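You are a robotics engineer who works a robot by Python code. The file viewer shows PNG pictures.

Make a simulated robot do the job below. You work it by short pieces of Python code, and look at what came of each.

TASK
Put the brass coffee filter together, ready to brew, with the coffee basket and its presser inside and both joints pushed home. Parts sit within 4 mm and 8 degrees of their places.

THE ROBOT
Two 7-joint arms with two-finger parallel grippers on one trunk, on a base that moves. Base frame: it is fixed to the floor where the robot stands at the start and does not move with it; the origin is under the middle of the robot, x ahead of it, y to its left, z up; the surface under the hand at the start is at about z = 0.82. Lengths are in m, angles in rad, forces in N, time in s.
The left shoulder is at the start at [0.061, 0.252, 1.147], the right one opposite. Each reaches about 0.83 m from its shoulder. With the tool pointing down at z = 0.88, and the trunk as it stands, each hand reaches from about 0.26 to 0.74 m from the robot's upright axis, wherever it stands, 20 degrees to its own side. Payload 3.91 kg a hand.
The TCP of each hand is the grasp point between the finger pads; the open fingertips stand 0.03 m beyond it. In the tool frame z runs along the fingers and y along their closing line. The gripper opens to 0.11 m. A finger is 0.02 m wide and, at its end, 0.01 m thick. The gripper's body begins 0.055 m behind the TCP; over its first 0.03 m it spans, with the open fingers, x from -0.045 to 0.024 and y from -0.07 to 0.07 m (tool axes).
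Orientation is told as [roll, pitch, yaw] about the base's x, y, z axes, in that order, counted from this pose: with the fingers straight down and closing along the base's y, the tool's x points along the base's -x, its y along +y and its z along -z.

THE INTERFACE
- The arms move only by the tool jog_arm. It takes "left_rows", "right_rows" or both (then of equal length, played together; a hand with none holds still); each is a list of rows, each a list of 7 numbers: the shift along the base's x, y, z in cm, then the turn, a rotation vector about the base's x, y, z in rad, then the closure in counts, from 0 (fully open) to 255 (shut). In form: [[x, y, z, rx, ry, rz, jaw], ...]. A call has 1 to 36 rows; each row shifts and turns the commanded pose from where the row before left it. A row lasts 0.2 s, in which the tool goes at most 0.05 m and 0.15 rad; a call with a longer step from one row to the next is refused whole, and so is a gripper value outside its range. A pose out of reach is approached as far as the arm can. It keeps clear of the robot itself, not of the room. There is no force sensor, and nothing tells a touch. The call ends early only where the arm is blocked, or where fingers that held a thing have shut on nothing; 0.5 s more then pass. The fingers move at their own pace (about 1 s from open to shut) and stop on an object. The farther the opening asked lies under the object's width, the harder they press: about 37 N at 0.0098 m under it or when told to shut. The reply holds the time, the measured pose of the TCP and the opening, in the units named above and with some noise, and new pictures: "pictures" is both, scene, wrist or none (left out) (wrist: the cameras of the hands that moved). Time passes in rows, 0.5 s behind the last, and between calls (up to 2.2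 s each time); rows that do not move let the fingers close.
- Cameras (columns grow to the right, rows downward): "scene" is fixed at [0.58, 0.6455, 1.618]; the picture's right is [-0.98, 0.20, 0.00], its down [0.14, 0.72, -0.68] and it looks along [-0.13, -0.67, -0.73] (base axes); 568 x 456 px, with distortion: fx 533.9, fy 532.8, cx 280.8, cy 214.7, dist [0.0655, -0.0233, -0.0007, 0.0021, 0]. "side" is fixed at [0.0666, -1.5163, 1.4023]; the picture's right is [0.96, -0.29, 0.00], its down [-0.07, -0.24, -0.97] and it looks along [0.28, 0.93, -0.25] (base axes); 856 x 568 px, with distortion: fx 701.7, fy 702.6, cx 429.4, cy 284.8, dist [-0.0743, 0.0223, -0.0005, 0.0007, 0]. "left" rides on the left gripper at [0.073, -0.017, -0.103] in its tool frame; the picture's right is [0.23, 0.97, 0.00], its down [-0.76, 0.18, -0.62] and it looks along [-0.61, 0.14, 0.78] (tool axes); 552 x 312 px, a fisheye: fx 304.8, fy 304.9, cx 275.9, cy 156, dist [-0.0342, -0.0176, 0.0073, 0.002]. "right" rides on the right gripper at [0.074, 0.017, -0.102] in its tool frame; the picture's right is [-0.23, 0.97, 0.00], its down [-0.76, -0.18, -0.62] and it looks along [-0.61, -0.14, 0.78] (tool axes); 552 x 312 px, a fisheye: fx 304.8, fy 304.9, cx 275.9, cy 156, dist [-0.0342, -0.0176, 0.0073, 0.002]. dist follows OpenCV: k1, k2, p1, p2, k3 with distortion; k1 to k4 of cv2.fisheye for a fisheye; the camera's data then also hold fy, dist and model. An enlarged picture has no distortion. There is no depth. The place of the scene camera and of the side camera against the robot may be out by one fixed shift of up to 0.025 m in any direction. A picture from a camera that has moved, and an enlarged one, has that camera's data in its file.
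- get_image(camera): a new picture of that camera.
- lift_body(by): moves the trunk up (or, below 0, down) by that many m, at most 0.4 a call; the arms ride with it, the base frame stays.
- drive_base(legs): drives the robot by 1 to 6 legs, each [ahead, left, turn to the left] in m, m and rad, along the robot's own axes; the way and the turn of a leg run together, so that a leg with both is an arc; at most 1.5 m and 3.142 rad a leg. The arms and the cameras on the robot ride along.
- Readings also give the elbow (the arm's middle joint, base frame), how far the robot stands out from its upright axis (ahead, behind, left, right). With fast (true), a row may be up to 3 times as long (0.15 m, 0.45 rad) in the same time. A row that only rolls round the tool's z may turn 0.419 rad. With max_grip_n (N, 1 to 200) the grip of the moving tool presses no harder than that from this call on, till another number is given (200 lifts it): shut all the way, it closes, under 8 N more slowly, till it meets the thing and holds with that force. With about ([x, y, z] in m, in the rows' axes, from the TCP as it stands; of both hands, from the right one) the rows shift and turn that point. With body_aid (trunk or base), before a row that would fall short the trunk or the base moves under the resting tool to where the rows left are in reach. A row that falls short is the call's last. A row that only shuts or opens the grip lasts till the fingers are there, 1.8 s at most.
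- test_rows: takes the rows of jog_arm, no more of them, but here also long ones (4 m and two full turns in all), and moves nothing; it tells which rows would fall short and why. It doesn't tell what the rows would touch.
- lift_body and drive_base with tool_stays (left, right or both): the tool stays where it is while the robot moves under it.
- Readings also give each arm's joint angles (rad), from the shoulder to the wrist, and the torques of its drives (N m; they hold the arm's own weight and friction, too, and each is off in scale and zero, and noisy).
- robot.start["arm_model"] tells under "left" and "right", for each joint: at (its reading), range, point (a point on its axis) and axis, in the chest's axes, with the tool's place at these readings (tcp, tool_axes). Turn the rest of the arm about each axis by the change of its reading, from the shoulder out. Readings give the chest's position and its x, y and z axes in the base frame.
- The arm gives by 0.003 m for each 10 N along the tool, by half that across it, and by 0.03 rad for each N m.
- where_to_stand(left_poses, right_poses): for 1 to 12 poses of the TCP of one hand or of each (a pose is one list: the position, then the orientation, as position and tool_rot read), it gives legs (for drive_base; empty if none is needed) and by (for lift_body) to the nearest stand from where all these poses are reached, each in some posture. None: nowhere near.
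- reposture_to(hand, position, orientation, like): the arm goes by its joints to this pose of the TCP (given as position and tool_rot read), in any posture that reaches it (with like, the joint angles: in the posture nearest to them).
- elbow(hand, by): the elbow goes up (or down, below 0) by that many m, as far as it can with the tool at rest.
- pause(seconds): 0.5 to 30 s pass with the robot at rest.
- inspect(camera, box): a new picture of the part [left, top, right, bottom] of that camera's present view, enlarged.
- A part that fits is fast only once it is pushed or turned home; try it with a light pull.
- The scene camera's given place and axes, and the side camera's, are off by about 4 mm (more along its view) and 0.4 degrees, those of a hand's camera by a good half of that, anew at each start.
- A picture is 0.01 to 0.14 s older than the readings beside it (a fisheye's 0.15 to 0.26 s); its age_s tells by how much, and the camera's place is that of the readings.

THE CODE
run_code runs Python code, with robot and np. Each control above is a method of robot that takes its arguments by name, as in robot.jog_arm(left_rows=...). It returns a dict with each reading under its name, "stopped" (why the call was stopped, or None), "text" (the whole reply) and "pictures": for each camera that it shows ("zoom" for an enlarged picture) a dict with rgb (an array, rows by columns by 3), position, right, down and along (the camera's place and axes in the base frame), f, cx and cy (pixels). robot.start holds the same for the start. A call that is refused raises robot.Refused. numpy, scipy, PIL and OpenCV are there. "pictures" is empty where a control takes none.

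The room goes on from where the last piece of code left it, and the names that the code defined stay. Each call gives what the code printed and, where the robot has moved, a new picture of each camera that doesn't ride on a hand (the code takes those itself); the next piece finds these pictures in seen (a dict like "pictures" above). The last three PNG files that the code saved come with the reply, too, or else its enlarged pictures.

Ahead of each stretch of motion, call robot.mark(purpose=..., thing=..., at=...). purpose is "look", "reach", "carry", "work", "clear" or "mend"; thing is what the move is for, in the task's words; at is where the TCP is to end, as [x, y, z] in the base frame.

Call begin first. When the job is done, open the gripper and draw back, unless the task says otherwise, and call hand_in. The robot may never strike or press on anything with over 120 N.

Request:
begin()

```text
The code runs in /workdir/runs/start0.
time: 0.0
left_position: [0.2577, 0.1516, 1.1824]
left_tool_rot: [0.0, 0.001, 0.0]
left_grip_width: 0.1099
left_joint angles: [2.409, 0.66, -1.063, 2.302, 2.328, -1.861, 1.841]
left_joint torques: [11.64, -1.24, 4.35, -4.6, -0.03, 0.0, -0.12]
left_elbow: [0.313, 0.4348, 1.2661]
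right_position: [0.408, -0.1449, 1.1805]
right_tool_rot: [-0.001, -0.001, 0.001]
right_grip_width: 0.1102
right_joint angles: [2.356, 0.609, -1.274, 1.883, -1.133, 1.93, -1.744]
right_joint torques: [9.92, -1.08, 7.22, -2.54, -0.06, -0.09, -0.1]
right_elbow: [0.333, -0.4177, 1.2487]
trunk travel left (down, up): [-0.41, 0.105]
robot x, y, heading: [0.0023, -0.0023, 0.002]
stands out: [0.452, 0.287, 0.51, 0.489]
chest position: [0.0428, 0.0012, 1.1557]
chest axes: [[0.9001, 0.0, -0.4357], [0.0, 1.0, 0.0], [0.4357, 0.0, 0.9001]]
at 0 s; pictures: scene, side
```

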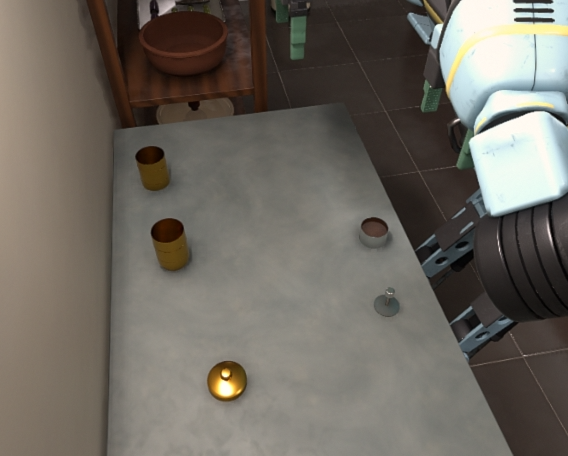

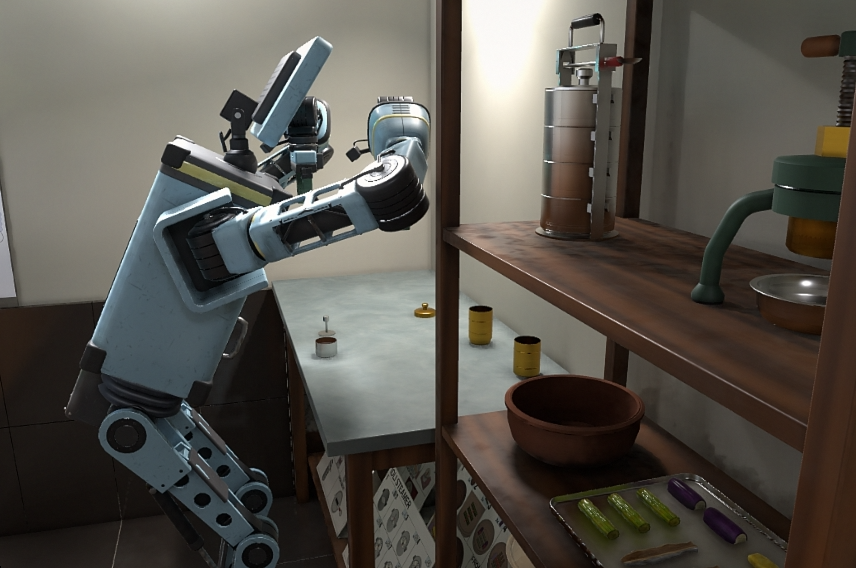

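```python
import cv2, json
from PIL import Image
print(robot.start.keys())
print(json.dumps(robot.start["arm_model"], default=str)[:3000])
def save(p,name):
    Image.fromarray(p['rgb']).save(name)
z1=robot.inspect(camera='scene',box=[110,130,230,280])
print(z1['text'])
p=z1['pictures']['zoom']; print({k:v for k,v in p.items() if k!='rgb'}, p['rgb'].shape)
z2=robot.inspect(camera='scene',box=[330,205,440,325])
z3=robot.inspect(camera='scene',box=[185,345,275,417])
save(z1['pictures']['zoom'],'a.png');save(z2['pictures']['zoom'],'b.png');save(z3['pictures']['zoom'],'c.png')
```

```text
dict_keys(['stopped', 'text', 'time', 'left_position', 'left_tool_rot', 'left_grip_width', 'left_joint angles', 'left_joint torques', 'left_elbow', 'right_position', 'right_tool_rot', 'right_grip_width', 'right_joint angles', 'right_joint torques', 'right_elbow', 'trunk travel left (down, up)', 'robot x, y, heading', 'stands out', 'chest position', 'chest axes', 'pictures', 'arm_model'])
{"left": {"at": [2.40908, 0.66043, -1.06291, 2.30244, 2.32792, -1.86052, 1.84132], "range": [[-1.15192, 2.96706], [-0.40143, 2.56563], [-2.56563, 2.56563], [0.03491, 2.51327], [-2.86234, 2.86234], [-2.00713, 2.00713], [-3.00197, 3.00197]], "point": [[0.02, 0.182, 0.0], [0.02, 0.252, 0.0], [0.0727, 0.3133, 0.0586], [0.1956, 0.4355, 0.2171], [0.1725, 0.3446, 0.2591], [0.0983, 0.1517, 0.2897], [0.1222, 0.1517, 0.2402]], "axis": [[0.0, -1.0, 0.0], [-0.7435, 0.0, 0.6687], [-0.5281, -0.6135, -0.5872], [0.8492, -0.3841, -0.3624], [0.3551, 0.9233, -0.1463], [-0.8673, 0.267, -0.4201], [-0.4357, 0.0008, 0.9001]], "slides": [false, false, false, false, false, false, false], "tcp": [0.1811, 0.1515, 0.1187], "tool_axes": [[-0.9001, -0.0003, -0.4357], [0.0001, 1.0, -0.0009], [0.4357, -0.0008, -0.9001]]}, "right": {"at":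 [2.35707, 0.60825, -1.27374, 1.88338, -1.13254, 1.92964, -1.74376], "range": [[-1.15192, 2.96706], [-0.40143, 2.56563], [-2.56563, 2.56563], [0.03491, 2.51327], [-2.86234, 2.86234], [-2.00713, 2.00713], [-3.00197, 3.00197]], "point": [[0.02, -0.182, 0.0], [0.02, -0.252, 0.0], [0.0779, -0.3091, 0.058], [0.2183, -0.4186, 0.2111], [0.2357, -0.3371, 0.2711], [0.2341, -0.1444, 0.3518], [0.258, -0.1444, 0.3023]], "axis": [[0.0, -1.0, 0.0], [0.7077, 0.0, -0.7065], [0.5798, -0.5715, 0.5808], [-0.7949, -0.2402, 0.5572], [-0.008, 0.9224, 0.3862], [-0.8866, 0.1721, -0.4293], [0.4357, -0.0001, -0.9001]], "slides": [false, false, false, false, false, false, false], "tcp": [0.3169, -0.1444, 0.1808], "tool_axes": [[-0.9001, 0.0, -0.4357], [0.0, 1.0, -0.0001], [0.4357, -0.0001, -0.9001]]}}
3.02 times; it has an f, cx and cy of its own
{'position': array([0.58  , 0.6455, 1.618 ]), 'right': array([-0.9808,  0.195 ,  0.    ]), 'down': array([ 0.1427,  0.7178, -0.6815]), 'along': array([-0.1329, -0.6684, -0.7318]), 'f': 1611.5, 'cx': 617.1, 'cy': 255.7, 'age_s': 0.023} (453, 568, 3)
at 0 s; pictures: a.png, b.png, c.png
```

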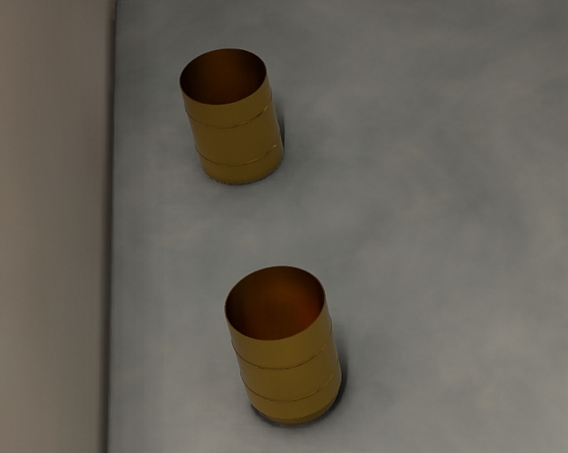

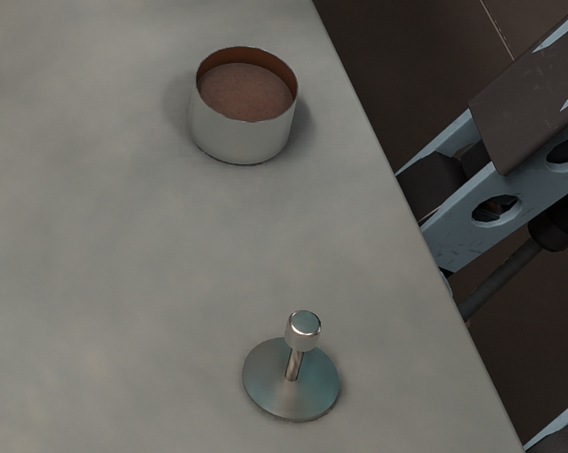

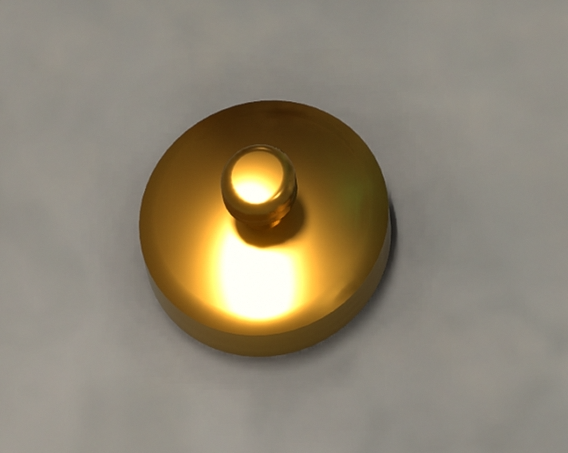

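```python
Z={}
def zoom(cam,box,name):
    p=robot.inspect(camera=cam,box=box)['pictures']['zoom']; Z[name]=p; save(p,name+'.png'); print(name,{k:v for k,v in p.items() if k!='rgb'}, p['rgb'].shape); return p
zoom('side',[450,295,570,385],'s_cups')
zoom('side',[280,300,376,364],'s_bask')
zoom('side',[380,280,470,340],'s_lid')
```

```text
s_cups {'position': array([ 0.0666, -1.5163,  1.4023]), 'right': array([ 0.9585, -0.2852,  0.    ]), 'down': array([-0.0716, -0.2406, -0.968 ]), 'along': array([ 0.2761,  0.9278, -0.251 ]), 'f': 4414.2, 'cx': -81.0, 'cy': -64.0, 'age_s': 0.044} (569, 856, 3)
s_bask {'position': array([ 0.0666, -1.5163,  1.4023]), 'right': array([ 0.9585, -0.2852,  0.    ]), 'down': array([-0.0716, -0.2406, -0.968 ]), 'along': array([ 0.2761,  0.9278, -0.251 ]), 'f': 6209.7, 'cx': 1328.5, 'cy': -134.9, 'age_s': 0.044} (569, 856, 3)
s_lid {'position': array([ 0.0666, -1.5163,  1.4023]), 'right': array([ 0.9585, -0.2852,  0.    ]), 'down': array([-0.0716, -0.2406, -0.968 ]), 'along': array([ 0.2761,  0.9278, -0.251 ]), 'f': 6648.9, 'cx': 469.7, 'cy': 45.7, 'age_s': 0.044} (569, 856, 3)
at 0 s; pictures: s_cups.png, s_bask.png, s_lid.png
```

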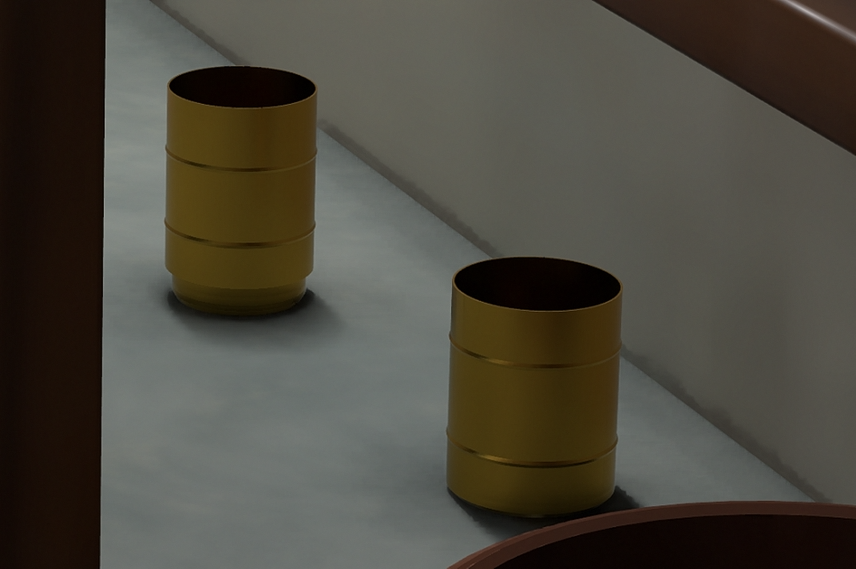

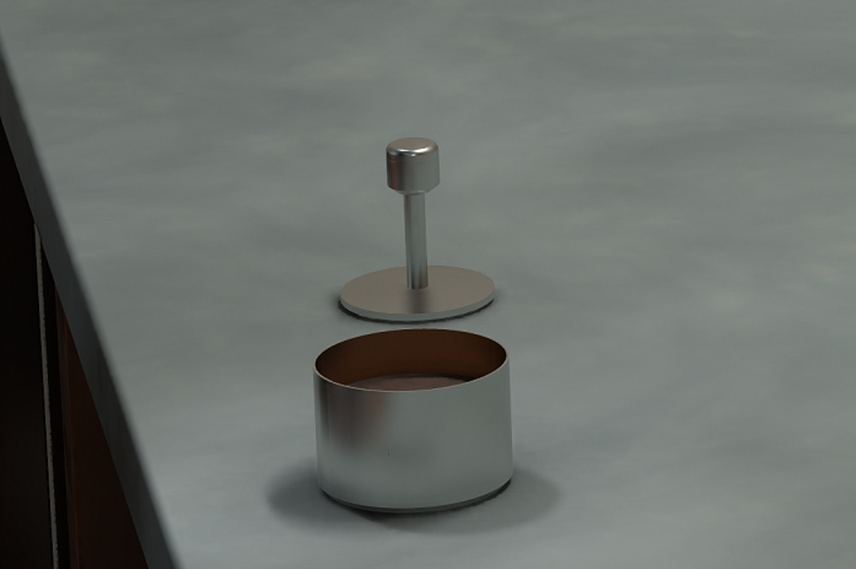

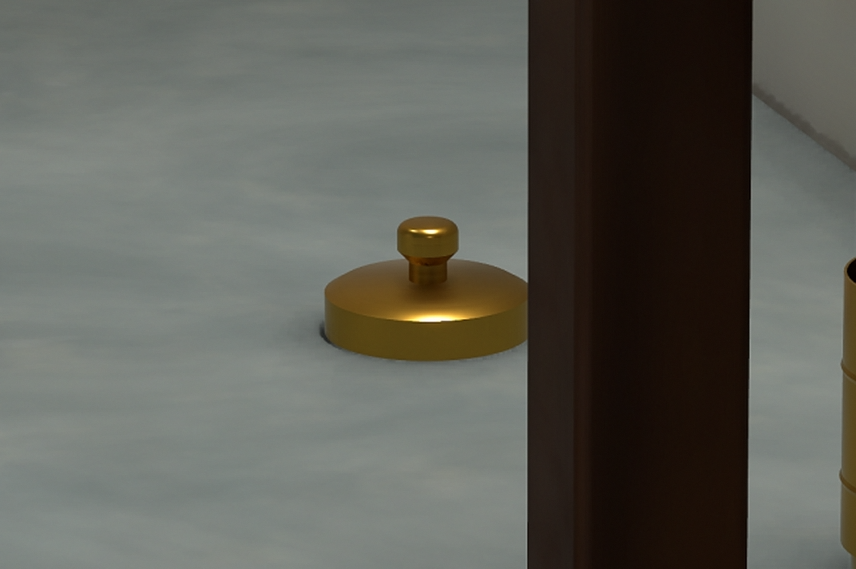

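```python
zoom('scene',[110,135,195,203],'c_low')
zoom('scene',[128,210,213,278],'c_up')
L=robot.get_image(camera='left')['pictures']['left'];R=robot.get_image(camera='right')['pictures']['right']
Image.fromarray(np.vstack([L['rgb'],R['rgb']])).save('w.png')
print({k:v for k,v in L.items() if k!='rgb'});print({k:v for k,v in R.items() if k!='rgb'})
print({k:v for k,v in robot.start['pictures']['side'].items() if k!='rgb'})
```

```text
c_low {'position': array([0.58  , 0.6455, 1.618 ]), 'right': array([-0.9808,  0.195 ,  0.    ]), 'down': array([ 0.1427,  0.7178, -0.6815]), 'along': array([-0.1329, -0.6684, -0.7318]), 'f': 3556.5, 'cx': 1135.7, 'cy': 530.4, 'age_s': 0.023} (453, 568, 3)
c_up {'position': array([0.58  , 0.6455, 1.618 ]), 'right': array([-0.9808,  0.195 ,  0.    ]), 'down': array([ 0.1427,  0.7178, -0.6815]), 'along': array([-0.1329, -0.6684, -0.7318]), 'f': 3556.5, 'cx': 1017.0, 'cy': 31.0, 'age_s': 0.023} (453, 568, 3)
{'position': array([0.1857, 0.1353, 1.2854]), 'right': array([-2.271e-01,  9.739e-01, -5.000e-04]), 'down': array([0.7613, 0.1778, 0.6235]), 'along': array([ 0.6073,  0.1412, -0.7818]), 'f': 304.8, 'cx': 275.9, 'cy': 156.0, 'fy': 304.9, 'dist': array([-0.0342, -0.0176,  0.0073,  0.002 ]), 'model': 'fisheye', 'age_s': 0.218}
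{'position': array([ 0.3327, -0.1263,  1.2835]), 'right': array([2.258e-01, 9.742e-01, 3.000e-04]), 'down': array([ 0.7618, -0.1767,  0.6233]), 'along': array([ 0.6072, -0.1405, -0.782 ]), 'f': 304.8, 'cx': 275.9, 'cy': 156.0, 'fy': 304.9, 'dist': array([-0.0342, -0.0176,  0.0073,  0.002 ]), 'model': 'fisheye', 'age_s': 0.186}
{'position': array([ 0.0666, -1.5163,  1.4023]), 'right': array([ 0.9585, -0.2852,  0.    ]), 'down': array([-0.0716, -0.2406, -0.968 ]), 'along': array([ 0.2761,  0.9278, -0.251 ]), 'f': 701.7, 'cx': 429.4, 'cy': 284.8, 'fy': 702.6, 'dist': array([-0.0743,  0.0223, -0.0005,  0.0007,  0.    ]), 'model': 'radial', 'age_s': 0.044}
at 0 s; pictures: c_low.png, c_up.png, w.png
```

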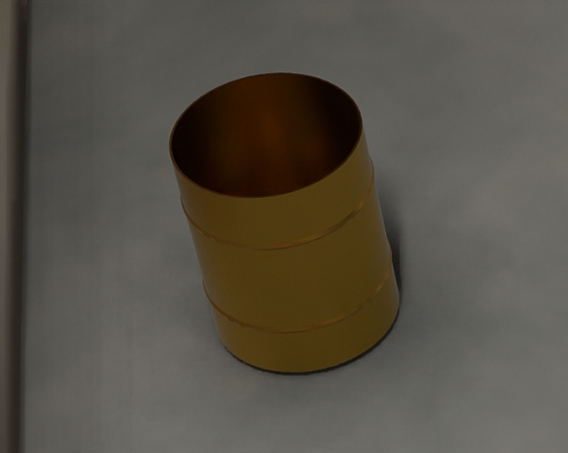

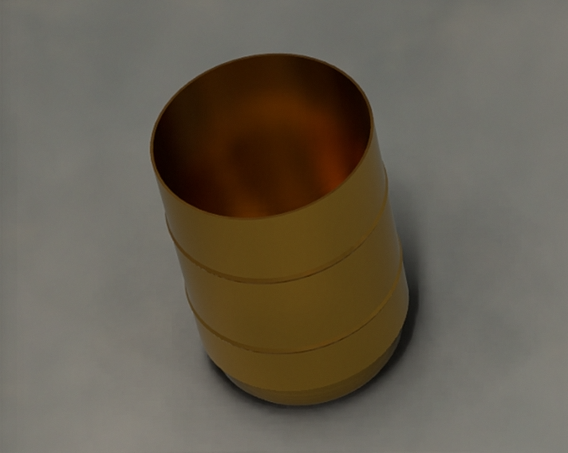

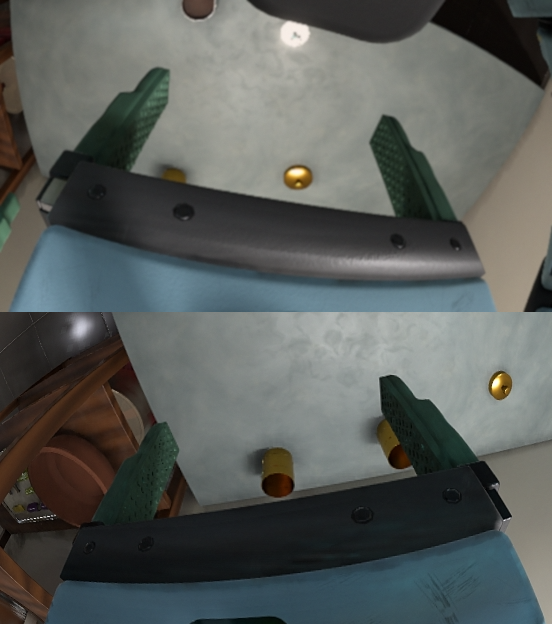

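```python
def ray(p,u,v):
    if p.get('model')=='fisheye':
        K=np.array([[p['f'],0,p['cx']],[0,p['fy'],p['cy']],[0,0,1.]])
        x,y=cv2.fisheye.undistortPoints(np.array([[[u,v]]],float),K,np.array(p['dist'],float))[0,0]
    elif p.get('model')=='radial':
        K=np.array([[p['f'],0,p['cx']],[0,p['fy'],p['cy']],[0,0,1.]])
        x,y=cv2.undistortPoints(np.array([[[u,v]]],float),K,np.array(p['dist'],float))[0,0]
    else:
        x=(u-p['cx'])/p['f'];y=(v-p['cy'])/p['f']
    d=x*np.array(p['right'])+y*np.array(p['down'])+np.array(p['along'])
    return np.array(p['position'],float),d/np.linalg.norm(d)
def proj(p,X):
    X=np.atleast_2d(X)-p['position']
    c=np.stack([X@p['right'],X@p['down'],X@p['along']],1)
    if p.get('model')=='fisheye':
        K=np.array([[p['f'],0,p['cx']],[0,p['fy'],p['cy']],[0,0,1.]])
        return cv2.fisheye.projectPoints(c[None],np.zeros(3),np.zeros(3),K,np.array(p['dist'],float))[0][0]
    if p.get('model')=='radial':
        K=np.array([[p['f'],0,p['cx']],[0,p['fy'],p['cy']],[0,0,1.]])
        return cv2.projectPoints(c,np.zeros(3),np.zeros(3),K,np.array(p['dist'],float))[0][:,0]
    return np.stack([p['cx']+p['f']*c[:,0]/c[:,2],p['cy']+p['f']*c[:,1]/c[:,2]],1)
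def tri(*rs):
    A=np.zeros((3,3));b=np.zeros(3)
    for o,d in rs:
        M=np.eye(3)-np.outer(d,d);A+=M;b+=M@o
    X=np.linalg.solve(A,b)
    return X,[round(float(np.linalg.norm(np.cross(X-o,d))),4) for o,d in rs]
def atz(r,z):
    o,d=r; return o+d*(z-o[2])/d[2]
np.set_printoptions(precision=4,suppress=True)
Z['b']=z2['pictures']['zoom'];Z['c']=z3['pictures']['zoom']
print('low rim',tri(ray(Z['c_low'],266,134),ray(Z['s_cups'],537,283)))
print('up rim',tri(ray(Z['c_up'],262,136),ray(Z['s_cups'],242,87)))
print('bask rim',tri(ray(Z['b'],247,84),ray(Z['s_bask'],411,360)))
print('presser top',tri(ray(Z['b'],305,322),ray(Z['s_bask'],412,145)))
print('presser disc',tri(ray(Z['b'],291,378),ray(Z['s_bask'],417,289)))
print('lid top',tri(ray(Z['c'],258,176),ray(Z['s_lid'],428,223)))
zoom('right',[238,125,318,200],'r_low')
zoom('right',[465,45,535,100],'r_lid')
zoom('left',[263,150,333,200],'l_lid')
```

```text
low rim (array([ 0.6764, -0.2107,  0.9115]), [0.0018, 0.0018])
up rim (array([0.6518, 0.0082, 0.9209]), [0.002, 0.002])
bask rim (array([0.2768, 0.0275, 0.8692]), [0.0011, 0.0011])
presser top (array([0.3001, 0.177 , 0.8816]), [0.0015, 0.0015])
presser disc (array([0.3001, 0.1777, 0.8384]), [0.0016, 0.0016])
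lid top (array([0.5858, 0.2635, 0.8688]), [0.0021, 0.0021])
r_low {'position': array([ 0.3327, -0.1263,  1.2835]), 'right': array([0.2258, 0.9742, 0.0003]), 'down': array([ 0.7618, -0.1767,  0.6233]), 'along': array([ 0.6072, -0.1405, -0.782 ]), 'f': 2059.2, 'cx': 261.1, 'cy': 230.7, 'age_s': 0.186} (552, 552, 3)
r_lid {'position': array([ 0.3327, -0.1263,  1.2835]), 'right': array([0.2258, 0.9742, 0.0003]), 'down': array([ 0.7618, -0.1767,  0.6233]), 'along': array([ 0.6072, -0.1405, -0.782 ]), 'f': 953.3, 'cx': -707.2, 'cy': 650.2, 'age_s': 0.186} (552, 552, 3)
l_lid {'position': array([0.1857, 0.1353, 1.2854]), 'right': array([-0.2271,  0.9739, -0.0005]), 'down': array([0.7613, 0.1778, 0.6235]), 'along': array([ 0.6073,  0.1412, -0.7818]), 'f': 2059.2, 'cx': 123.1, 'cy': 144.7, 'age_s': 0.218} (552, 552, 3)
at 0 s; pictures: r_low.png, r_lid.png, l_lid.png
```

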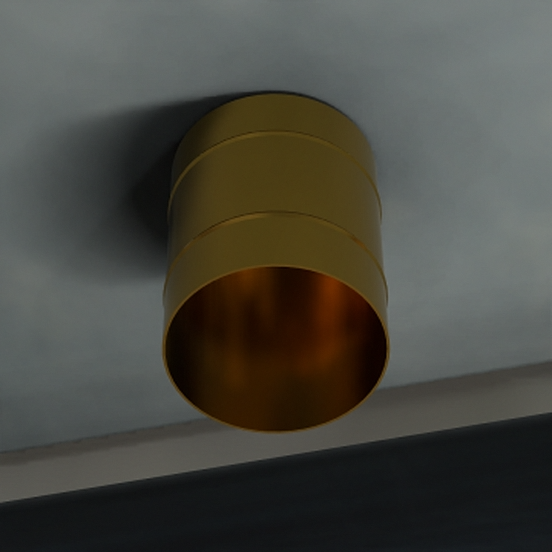

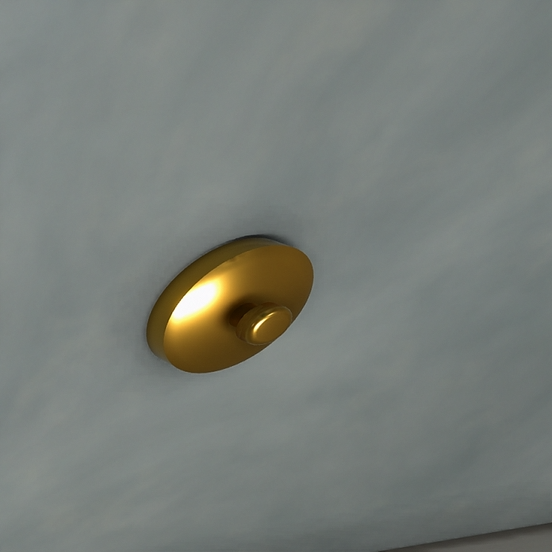

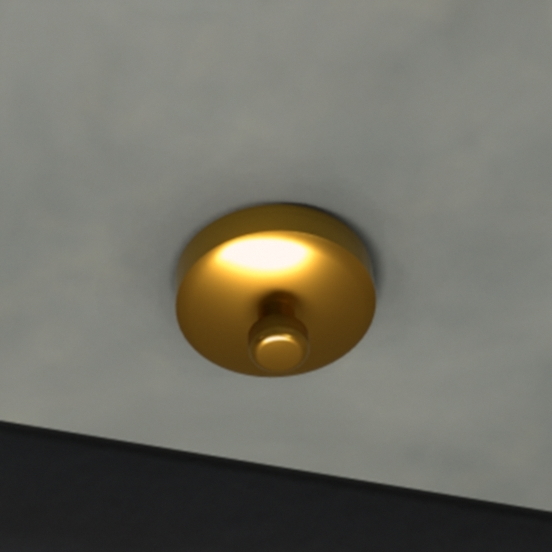

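```python
print('lid top hands',tri(ray(Z['r_lid'],270,327),ray(Z['l_lid'],279,353)))
for z in (0.85,0.86,0.87): print(z, atz(ray(Z['r_lid'],270,327),z), atz(ray(Z['l_lid'],279,353),z))
for z in (0.89,0.90,0.91): print(z, atz(ray(Z['r_low'],276,348),z))
zoom('left',[170,0,230,40],'l_bask')
zoom('left',[265,10,325,60],'l_press')
zoom('right',[365,95,435,165],'r_up')
```

```text
lid top hands (array([0.5872, 0.2753, 0.8508]), [0.0015, 0.0015])
0.85 [0.5861 0.2745 0.85  ] [0.5898 0.2764 0.85  ]
0.86 [0.5802 0.2652 0.86  ] [0.5805 0.2732 0.86  ]
0.87 [0.5744 0.256  0.87  ] [0.5712 0.2699 0.87  ]
0.89 [ 0.6765 -0.202   0.89  ]
0.9 [ 0.6678 -0.2     0.9   ]
0.91 [ 0.659  -0.1981  0.91  ]
l_bask {'position': array([0.1857, 0.1353, 1.2854]), 'right': array([-0.2271,  0.9739, -0.0005]), 'down': array([0.7613, 0.1778, 0.6235]), 'along': array([ 0.6073,  0.1412, -0.7818]), 'f': 2059.2, 'cx': 861.8, 'cy': 1312.6, 'age_s': 0.218} (552, 552, 3)
l_press {'position': array([0.1857, 0.1353, 1.2854]), 'right': array([-0.2271,  0.9739, -0.0005]), 'down': array([0.7613, 0.1778, 0.6235]), 'along': array([ 0.6073,  0.1412, -0.7818]), 'f': 2059.2, 'cx': 132.7, 'cy': 1158.5, 'age_s': 0.218} (552, 552, 3)
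r_up {'position': array([ 0.3327, -0.1263,  1.2835]), 'right': array([0.2258, 0.9742, 0.0003]), 'down': array([ 0.7618, -0.1767,  0.6233]), 'along': array([ 0.6072, -0.1405, -0.782 ]), 'f': 1895.0, 'cx': -572.5, 'cy': 459.9, 'age_s': 0.186} (552, 552, 3)
at 0 s; pictures: l_bask.png, l_press.png, r_up.png
```

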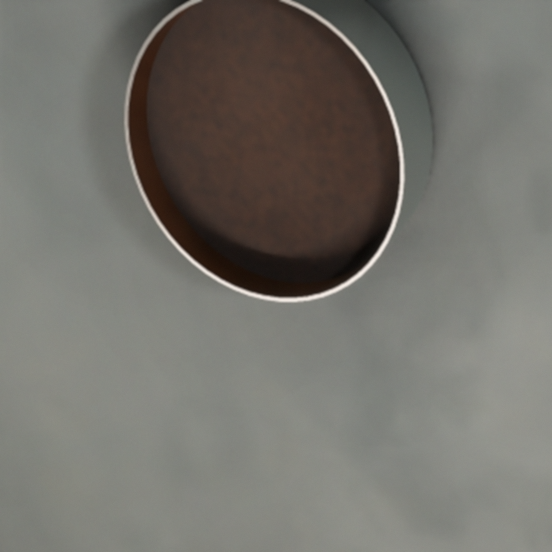

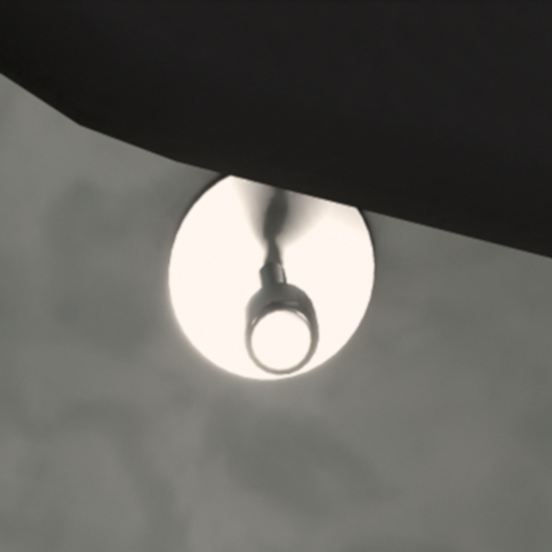

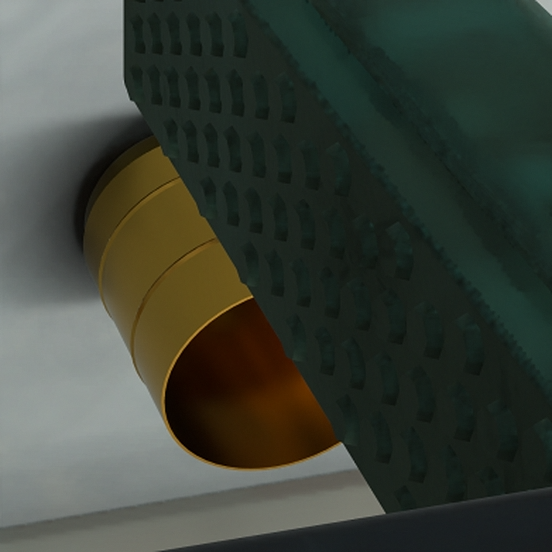

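```python
zoom('scene',[250,0,340,72],'c_rf')
zoom('scene',[385,70,510,180],'c_lf')
zoom('side',[270,85,450,235],'s_hands')
```

```text
c_rf {'position': array([0.58  , 0.6455, 1.618 ]), 'right': array([-0.9808,  0.195 ,  0.    ]), 'down': array([ 0.1427,  0.7178, -0.6815]), 'along': array([-0.1329, -0.6684, -0.7318]), 'f': 3389.0, 'cx': 194.8, 'cy': 1353.0, 'age_s': 0.023} (453, 568, 3)
c_lf {'position': array([0.58  , 0.6455, 1.618 ]), 'right': array([-0.9808,  0.195 ,  0.    ]), 'down': array([ 0.1427,  0.7178, -0.6815]), 'along': array([-0.1329, -0.6684, -0.7318]), 'f': 2209.4, 'cx': -397.4, 'cy': 594.8, 'age_s': 0.023} (453, 568, 3)
s_hands {'position': array([ 0.0666, -1.5163,  1.4023]), 'right': array([ 0.9585, -0.2852,  0.    ]), 'down': array([-0.0716, -0.2406, -0.968 ]), 'along': array([ 0.2761,  0.9278, -0.251 ]), 'f': 2629.6, 'cx': 690.9, 'cy': 755.0, 'age_s': 0.044} (569, 856, 3)
at 0 s; pictures: c_rf.png, c_lf.png, s_hands.png
```

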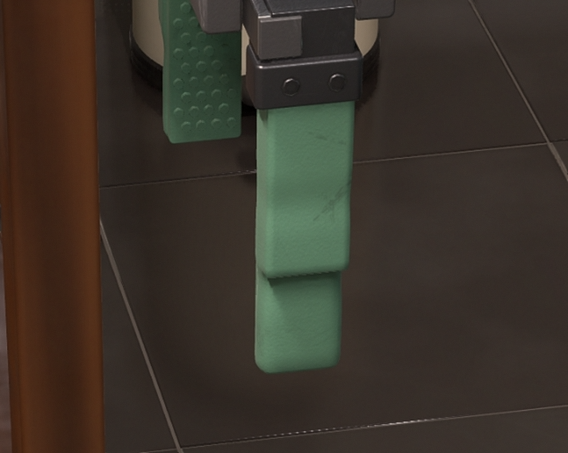

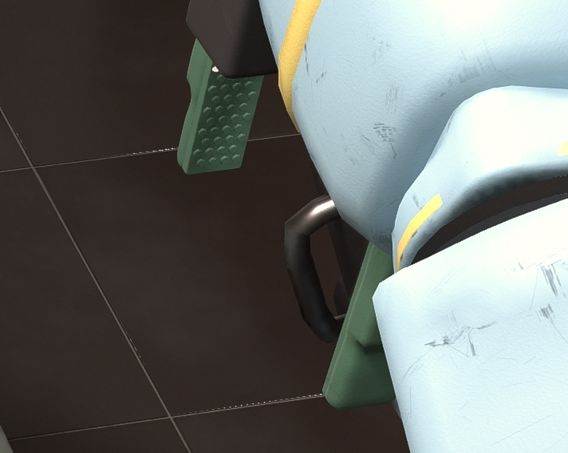

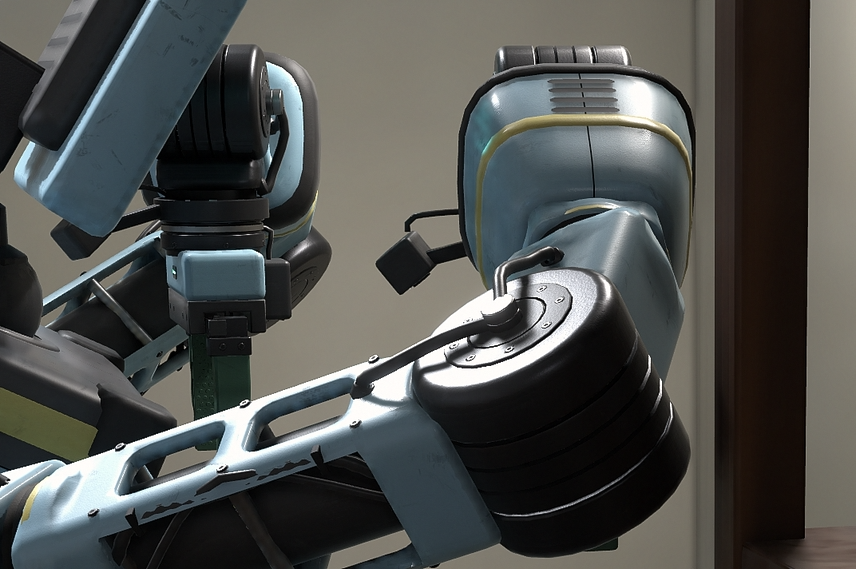

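```python
from scipy.spatial.transform import Rotation as Rot
R0=np.diag([-1.,1,-1])
def toolR(rpy): return Rot.from_euler('xyz',rpy).as_matrix()@R0
st=robot.start
def rectify(p,origin,ax_u,ax_v,ur,vr,res=0.0002):
    us=np.arange(ur[0],ur[1],res);vs=np.arange(vr[0],vr[1],res)
    U,V=np.meshgrid(us,vs)
    X=origin+U.reshape(-1,1)*ax_u+V.reshape(-1,1)*ax_v
    uv=proj(p,X).astype(np.float32).reshape(len(vs),len(us),2)
    return cv2.remap(p['rgb'],uv[...,0],uv[...,1],cv2.INTER_CUBIC)
def gam(im,g=0.5): return (255*(im/255.)**g).astype(np.uint8)
def grid(im,ur,vr,res=0.0002,step=0.01):
    im=im.copy()
    for u in np.arange(np.ceil(ur[0]/step)*step,ur[1],step):
        x=int(round((u-ur[0])/res)); im[::4,min(x,im.shape[1]-1)]=(255,255,0); cv2.putText(im,'%d'%round(u*1000),(x+2,12),0,0.4,(255,255,0),1)
    for v in np.arange(np.ceil(vr[0]/step)*step,vr[1],step):
        y=int(round((v-vr[0])/res)); im[min(y,im.shape[0]-1),::4]=(255,255,0); cv2.putText(im,'%d'%round(v*1000),(2,y-2),0,0.4,(255,255,0),1)
    return im
pa=zoom('right',[50,95,200,245],'r_fa'); pb=zoom('right',[360,50,520,210],'r_fb')
T=np.array(st['right_position']);Rr=toolR(st['right_tool_rot'])
ims=[]
for p,ur in ((pa,(-0.10,-0.04)),(pb,(0.04,0.10))):
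    vr=(-0.06,0.045)
    ims.append(grid(gam(rectify(p,T+Rr[:,0]*0.010,Rr[:,1],Rr[:,2],ur,vr)),ur,vr))
Image.fromarray(np.hstack(ims)).save('fing.png')
```

```text
r_fa {'position': array([ 0.3327, -0.1263,  1.2835]), 'right': array([0.2258, 0.9742, 0.0003]), 'down': array([ 0.7618, -0.1767,  0.6233]), 'along': array([ 0.6072, -0.1405, -0.782 ]), 'f': 744.3, 'cx': 741.7, 'cy': 227.1, 'age_s': 0.186} (552, 552, 3)
r_fb {'position': array([ 0.3327, -0.1263,  1.2835]), 'right': array([0.2258, 0.9742, 0.0003]), 'down': array([ 0.7618, -0.1767,  0.6233]), 'along': array([ 0.6072, -0.1405, -0.782 ]), 'f': 625.6, 'cx': -178.2, 'cy': 358.1, 'age_s': 0.186} (552, 552, 3)
at 0 s; pictures: r_fa.png, r_fb.png, fing.png
```

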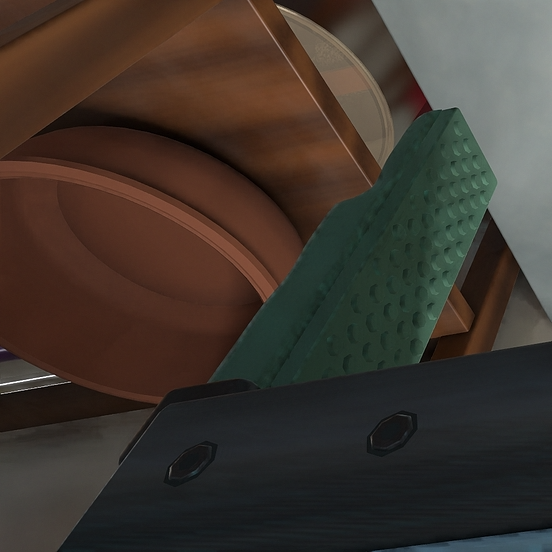

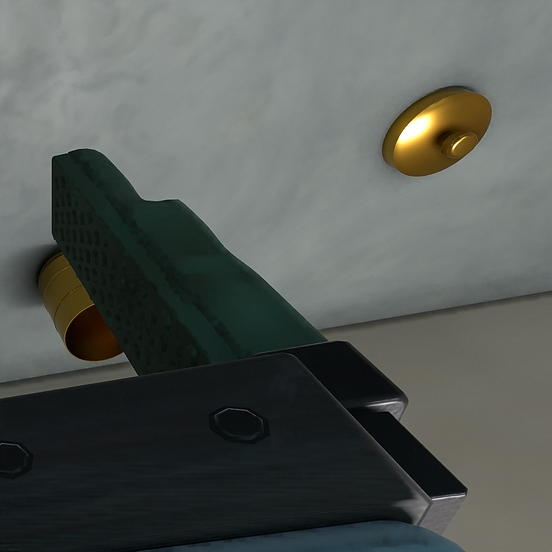

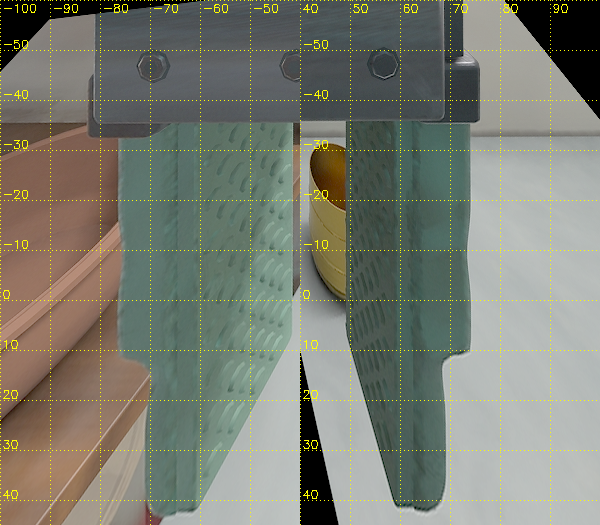

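```python
pa=zoom('left',[50,50,200,200],'l_fa'); pb=zoom('left',[350,100,500,250],'l_fb')
T=np.array(st['left_position']);Rr=toolR(st['left_tool_rot'])
ims=[]
for p,ur in ((pa,(-0.10,-0.035)),(pb,(0.035,0.10))):
    vr=(-0.06,0.05)
    ims.append(grid(gam(rectify(p,T+Rr[:,0]*0.010,Rr[:,1],Rr[:,2],ur,vr)),ur,vr))
Image.fromarray(np.hstack(ims)).save('fing.png')
print(st['left_position'],st['left_tool_rot'],st['right_position'],st['right_tool_rot'])
r=robot.get_image(camera='left'); print(r.keys()); print(r['text'])
for i in range(4):
    r=robot.get_image(camera='right'); p=r['pictures']['right']; print(p['position'],p['along'],r.get('right_position'))
```

```text
l_fa {'position': array([0.1857, 0.1353, 1.2854]), 'right': array([-0.2271,  0.9739, -0.0005]), 'down': array([0.7613, 0.1778, 0.6235]), 'along': array([ 0.6073,  0.1412, -0.7818]), 'f': 724.2, 'cx': 737.2, 'cy': 381.1, 'age_s': 0.218} (552, 552, 3)
l_fb {'position': array([0.1857, 0.1353, 1.2854]), 'right': array([-0.2271,  0.9739, -0.0005]), 'down': array([0.7613, 0.1778, 0.6235]), 'along': array([ 0.6073,  0.1412, -0.7818]), 'f': 745.7, 'cx': -185.8, 'cy': 210.2, 'age_s': 0.218} (552, 552, 3)
[0.2577, 0.1516, 1.1824] [0.0, 0.001, 0.0] [0.408, -0.1449, 1.1805] [-0.001, -0.001, 0.001]
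dict_keys(['stopped', 'text', 'taken', 'pictures'])
taken
[ 0.3327 -0.1263  1.2835] [ 0.6072 -0.1405 -0.782 ] None
[ 0.3327 -0.1263  1.2835] [ 0.6072 -0.1405 -0.782 ] None
[ 0.3327 -0.1263  1.2835] [ 0.6072 -0.1405 -0.782 ] None
[ 0.3327 -0.1263  1.2835] [ 0.6072 -0.1405 -0.782 ] None
at 0 s; pictures: l_fa.png, l_fb.png, fing.png
```

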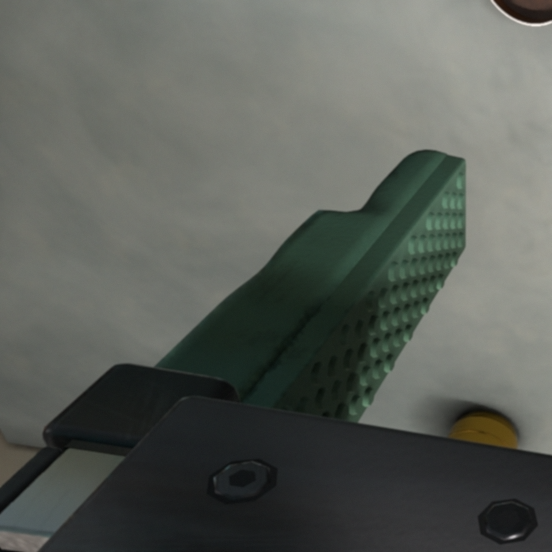

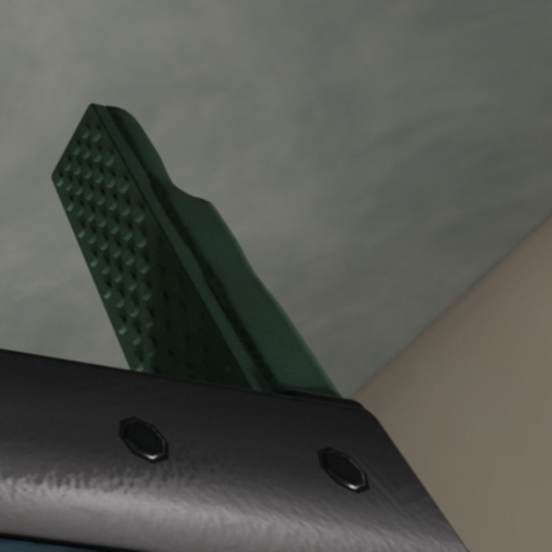

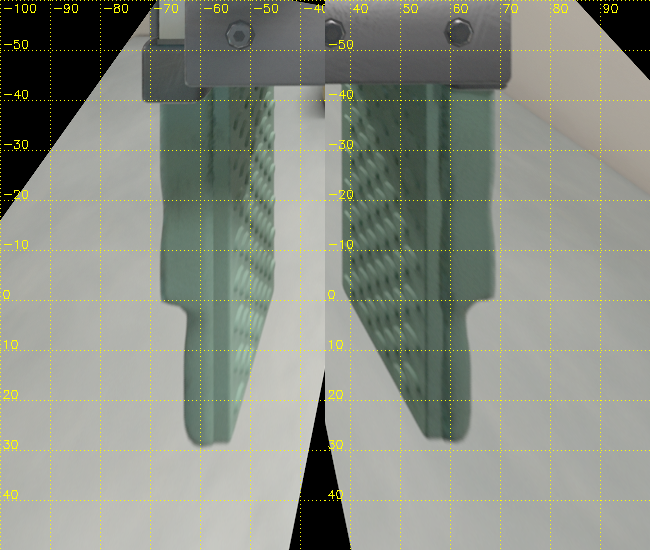

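```python
from scipy.optimize import least_squares
from scipy.ndimage import map_coordinates, gaussian_filter
zoom('scene',[335,203,415,263],'c_bask'); zoom('scene',[347,270,427,334],'c_press')
def circ(c,r,th): return np.array(c)+r*np.stack([np.cos(th),np.sin(th),0*th],1)
def arc(p,c,kind,n=48,half=75):
    a=np.arctan2(p['position'][1]-c[1],p['position'][0]-c[0])
    if kind=='all': return a+np.linspace(0,2*np.pi,n,endpoint=False)
    if kind=='near': return a+np.radians(np.linspace(-half,half,n//2))
    if kind=='far': return a+np.pi+np.radians(np.linspace(-half,half,n//2))
    return a+np.radians(np.linspace(kind[0],kind[1],max(6,int(n*(kind[1]-kind[0])/360))))
def feat(p,mode):
    im=p['rgb'].astype(float)
    if mode=='rgb': F=np.log(im+12)
    elif mode=='g': F=np.log(im[...,1:2]+8)
    elif mode=='b': F=im[...,2:3]
    elif mode=='lin': F=im
    return gaussian_filter(F,(0.8,0.8,0))
def edges(p,c,r,th,mode='rgb',k=5,sign=0):
    uv=proj(p,circ(c,r,th)); t=proj(p,circ(c,r,th+0.01))-uv; t/=np.linalg.norm(t,axis=1)[:,None]
    n=np.stack([t[:,1],-t[:,0]],1); cc=proj(p,np.array(c,float))[0]; n*=np.sign(((uv-cc)*n).sum(1))[:,None]
    F=feat(p,mode); s=np.arange(-k,k+.01,0.25); out=[]
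    H,W=F.shape[:2]
    for q,m in zip(uv,n):
        P=q+s[:,None]*m
        if P.min()<1 or P[:,0].max()>W-2 or P[:,1].max()>H-2: continue
        g=np.stack([np.gradient(map_coordinates(F[...,j],[P[:,1],P[:,0]],order=1)) for j in range(F.shape[2])],1)
        g=gaussian_filter(g,(2,0))
        sc=np.linalg.norm(g,axis=1) if sign==0 else sign*g.sum(1)
        i=sc.argmax()
        if 0<i<len(s)-1: out.append(P[i])
    return np.array(out)
def rays(p,uv):
    return np.array([ray(p,*q)[1] for q in uv])
def fitplane(p,uv,z):
    D=rays(p,uv);o=p['position'];X=o+D*((z-o[2])/D[:,2])[:,None]
    f=lambda q: np.hypot(X[:,0]-q[0],X[:,1]-q[1])-q[2]
    A=np.c_[2*X[:,:2],np.ones(len(X))];s=np.linalg.lstsq(A,(X[:,:2]**2).sum(1),rcond=None)[0]
    r=least_squares(f,[s[0],s[1],np.sqrt(s[2]+s[0]**2+s[1]**2)],loss='soft_l1',f_scale=0.0002)
    return r.x,np.median(np.abs(r.fun))
E={}
def trace(name,cname,pts,z,kind='all',mode='rgb',sign=0,k=4):
    p=Z[name]; q,_=fitplane(p,np.array(pts,float),z)
    for kk in (k,2.5):
        c=[q[0],q[1],z]; uv=edges(p,c,q[2],arc(p,c,kind),mode,kk,sign); q,e=fitplane(p,uv,z)
    E[(name,cname)]=uv; print(name,cname,q,'%.2f mm'%(e*1000),len(uv))
def show(names,fn,g=0.7,extra=None,cols=3,size=500):
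    ims=[]
    for nm in names:
        uv=np.vstack([v for (a,b),v in E.items() if a==nm]); lo=uv.min(0)-25;hi=uv.max(0)+25;c=(lo+hi)/2;w=(hi-lo).max();s=size/w
        M=np.array([[s,0,size/2-s*c[0]],[0,s,size/2-s*c[1]]])
        im=cv2.warpAffine(gam(Z[nm]['rgb'],g),M,(size,size),flags=cv2.INTER_CUBIC)
        for q in uv: cv2.circle(im,tuple(np.round(M@[*q,1]).astype(int)),1,(255,0,0),-1)
        cv2.putText(im,nm,(3,14),0,0.5,(255,255,255),1); ims.append(im)
    while len(ims)%cols: ims.append(ims[0]*0)
    Image.fromarray(np.vstack([np.hstack(ims[i:i+cols]) for i in range(0,len(ims),cols)])).save(fn)
trace('c_low','low_in',[(172,147),(280,74),(361,122),(255,196)],0.9115,'all','g',1)
trace('s_cups','low_in',[(454,281),(537,258),(621,286),(537,309)],0.9115,'all','g',1)
trace('r_low','low_in',[(167,352),(275,267),(386,346),(277,430)],0.895,'all','g',1)
trace('c_up','up_in',[(154,149),(275,55),(370,122),(250,216)],0.921,'all','g',1)
trace('s_cups','up_in',[(169,86),(242,67),(316,88),(242,107)],0.921,'all','g',1)
trace('r_up','up_in',[(164,402),(245,467),(250,298),(330,445),(190,340)],0.905,(-20,180),'g',1)
trace('c_low','low_bot',[(224,345),(290,373),(350,362),(395,320)],0.836,'near','b',1)
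trace('s_cups','low_bot',[(449,491),(490,511),(530,515),(575,511),(612,495)],0.836,'near','g',-1)
trace('r_low','low_bot',[(180,145),(220,106),(272,93),(330,106),(368,143)],0.82,'near','g',-1)
show(['c_low','s_cups','r_low','c_up','r_up'],'fit.png')
```

```text
c_bask {'position': array([0.58  , 0.6455, 1.618 ]), 'right': array([-0.9808,  0.195 ,  0.    ]), 'down': array([ 0.1427,  0.7178, -0.6815]), 'along': array([-0.1329, -0.6684, -0.7318]), 'f': 3823.9, 'cx': -387.6, 'cy': 95.2, 'age_s': 0.023} (453, 568, 3)
c_press {'position': array([0.58  , 0.6455, 1.618 ]), 'right': array([-0.9808,  0.195 ,  0.    ]), 'down': array([ 0.1427,  0.7178, -0.6815]), 'along': array([-0.1329, -0.6684, -0.7318]), 'f': 3782.9, 'cx': -463.7, 'cy': -390.8, 'age_s': 0.023} (453, 568, 3)
c_low low_in [ 0.678  -0.2124  0.0285] 0.16 mm 48
s_cups low_in [ 0.6738 -0.2123  0.0277] 0.11 mm 48
r_low low_in [ 0.6732 -0.2014  0.0279] 0.02 mm 48
c_up up_in [0.6538 0.0064 0.0282] 0.18 mm 47
s_cups up_in [0.6493 0.0072 0.0277] 0.14 mm 48
r_up up_in [0.6496 0.0168 0.0279] 0.02 mm 25
c_low low_bot [ 0.6781 -0.2139  0.029 ] 0.05 mm 24
s_cups low_bot [ 0.6771 -0.2053  0.0289] 0.04 mm 22
r_low low_bot [ 0.6744 -0.2019  0.0285] 0.06 mm 22
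at 0 s; pictures: c_bask.png, c_press.png, fit.png
```

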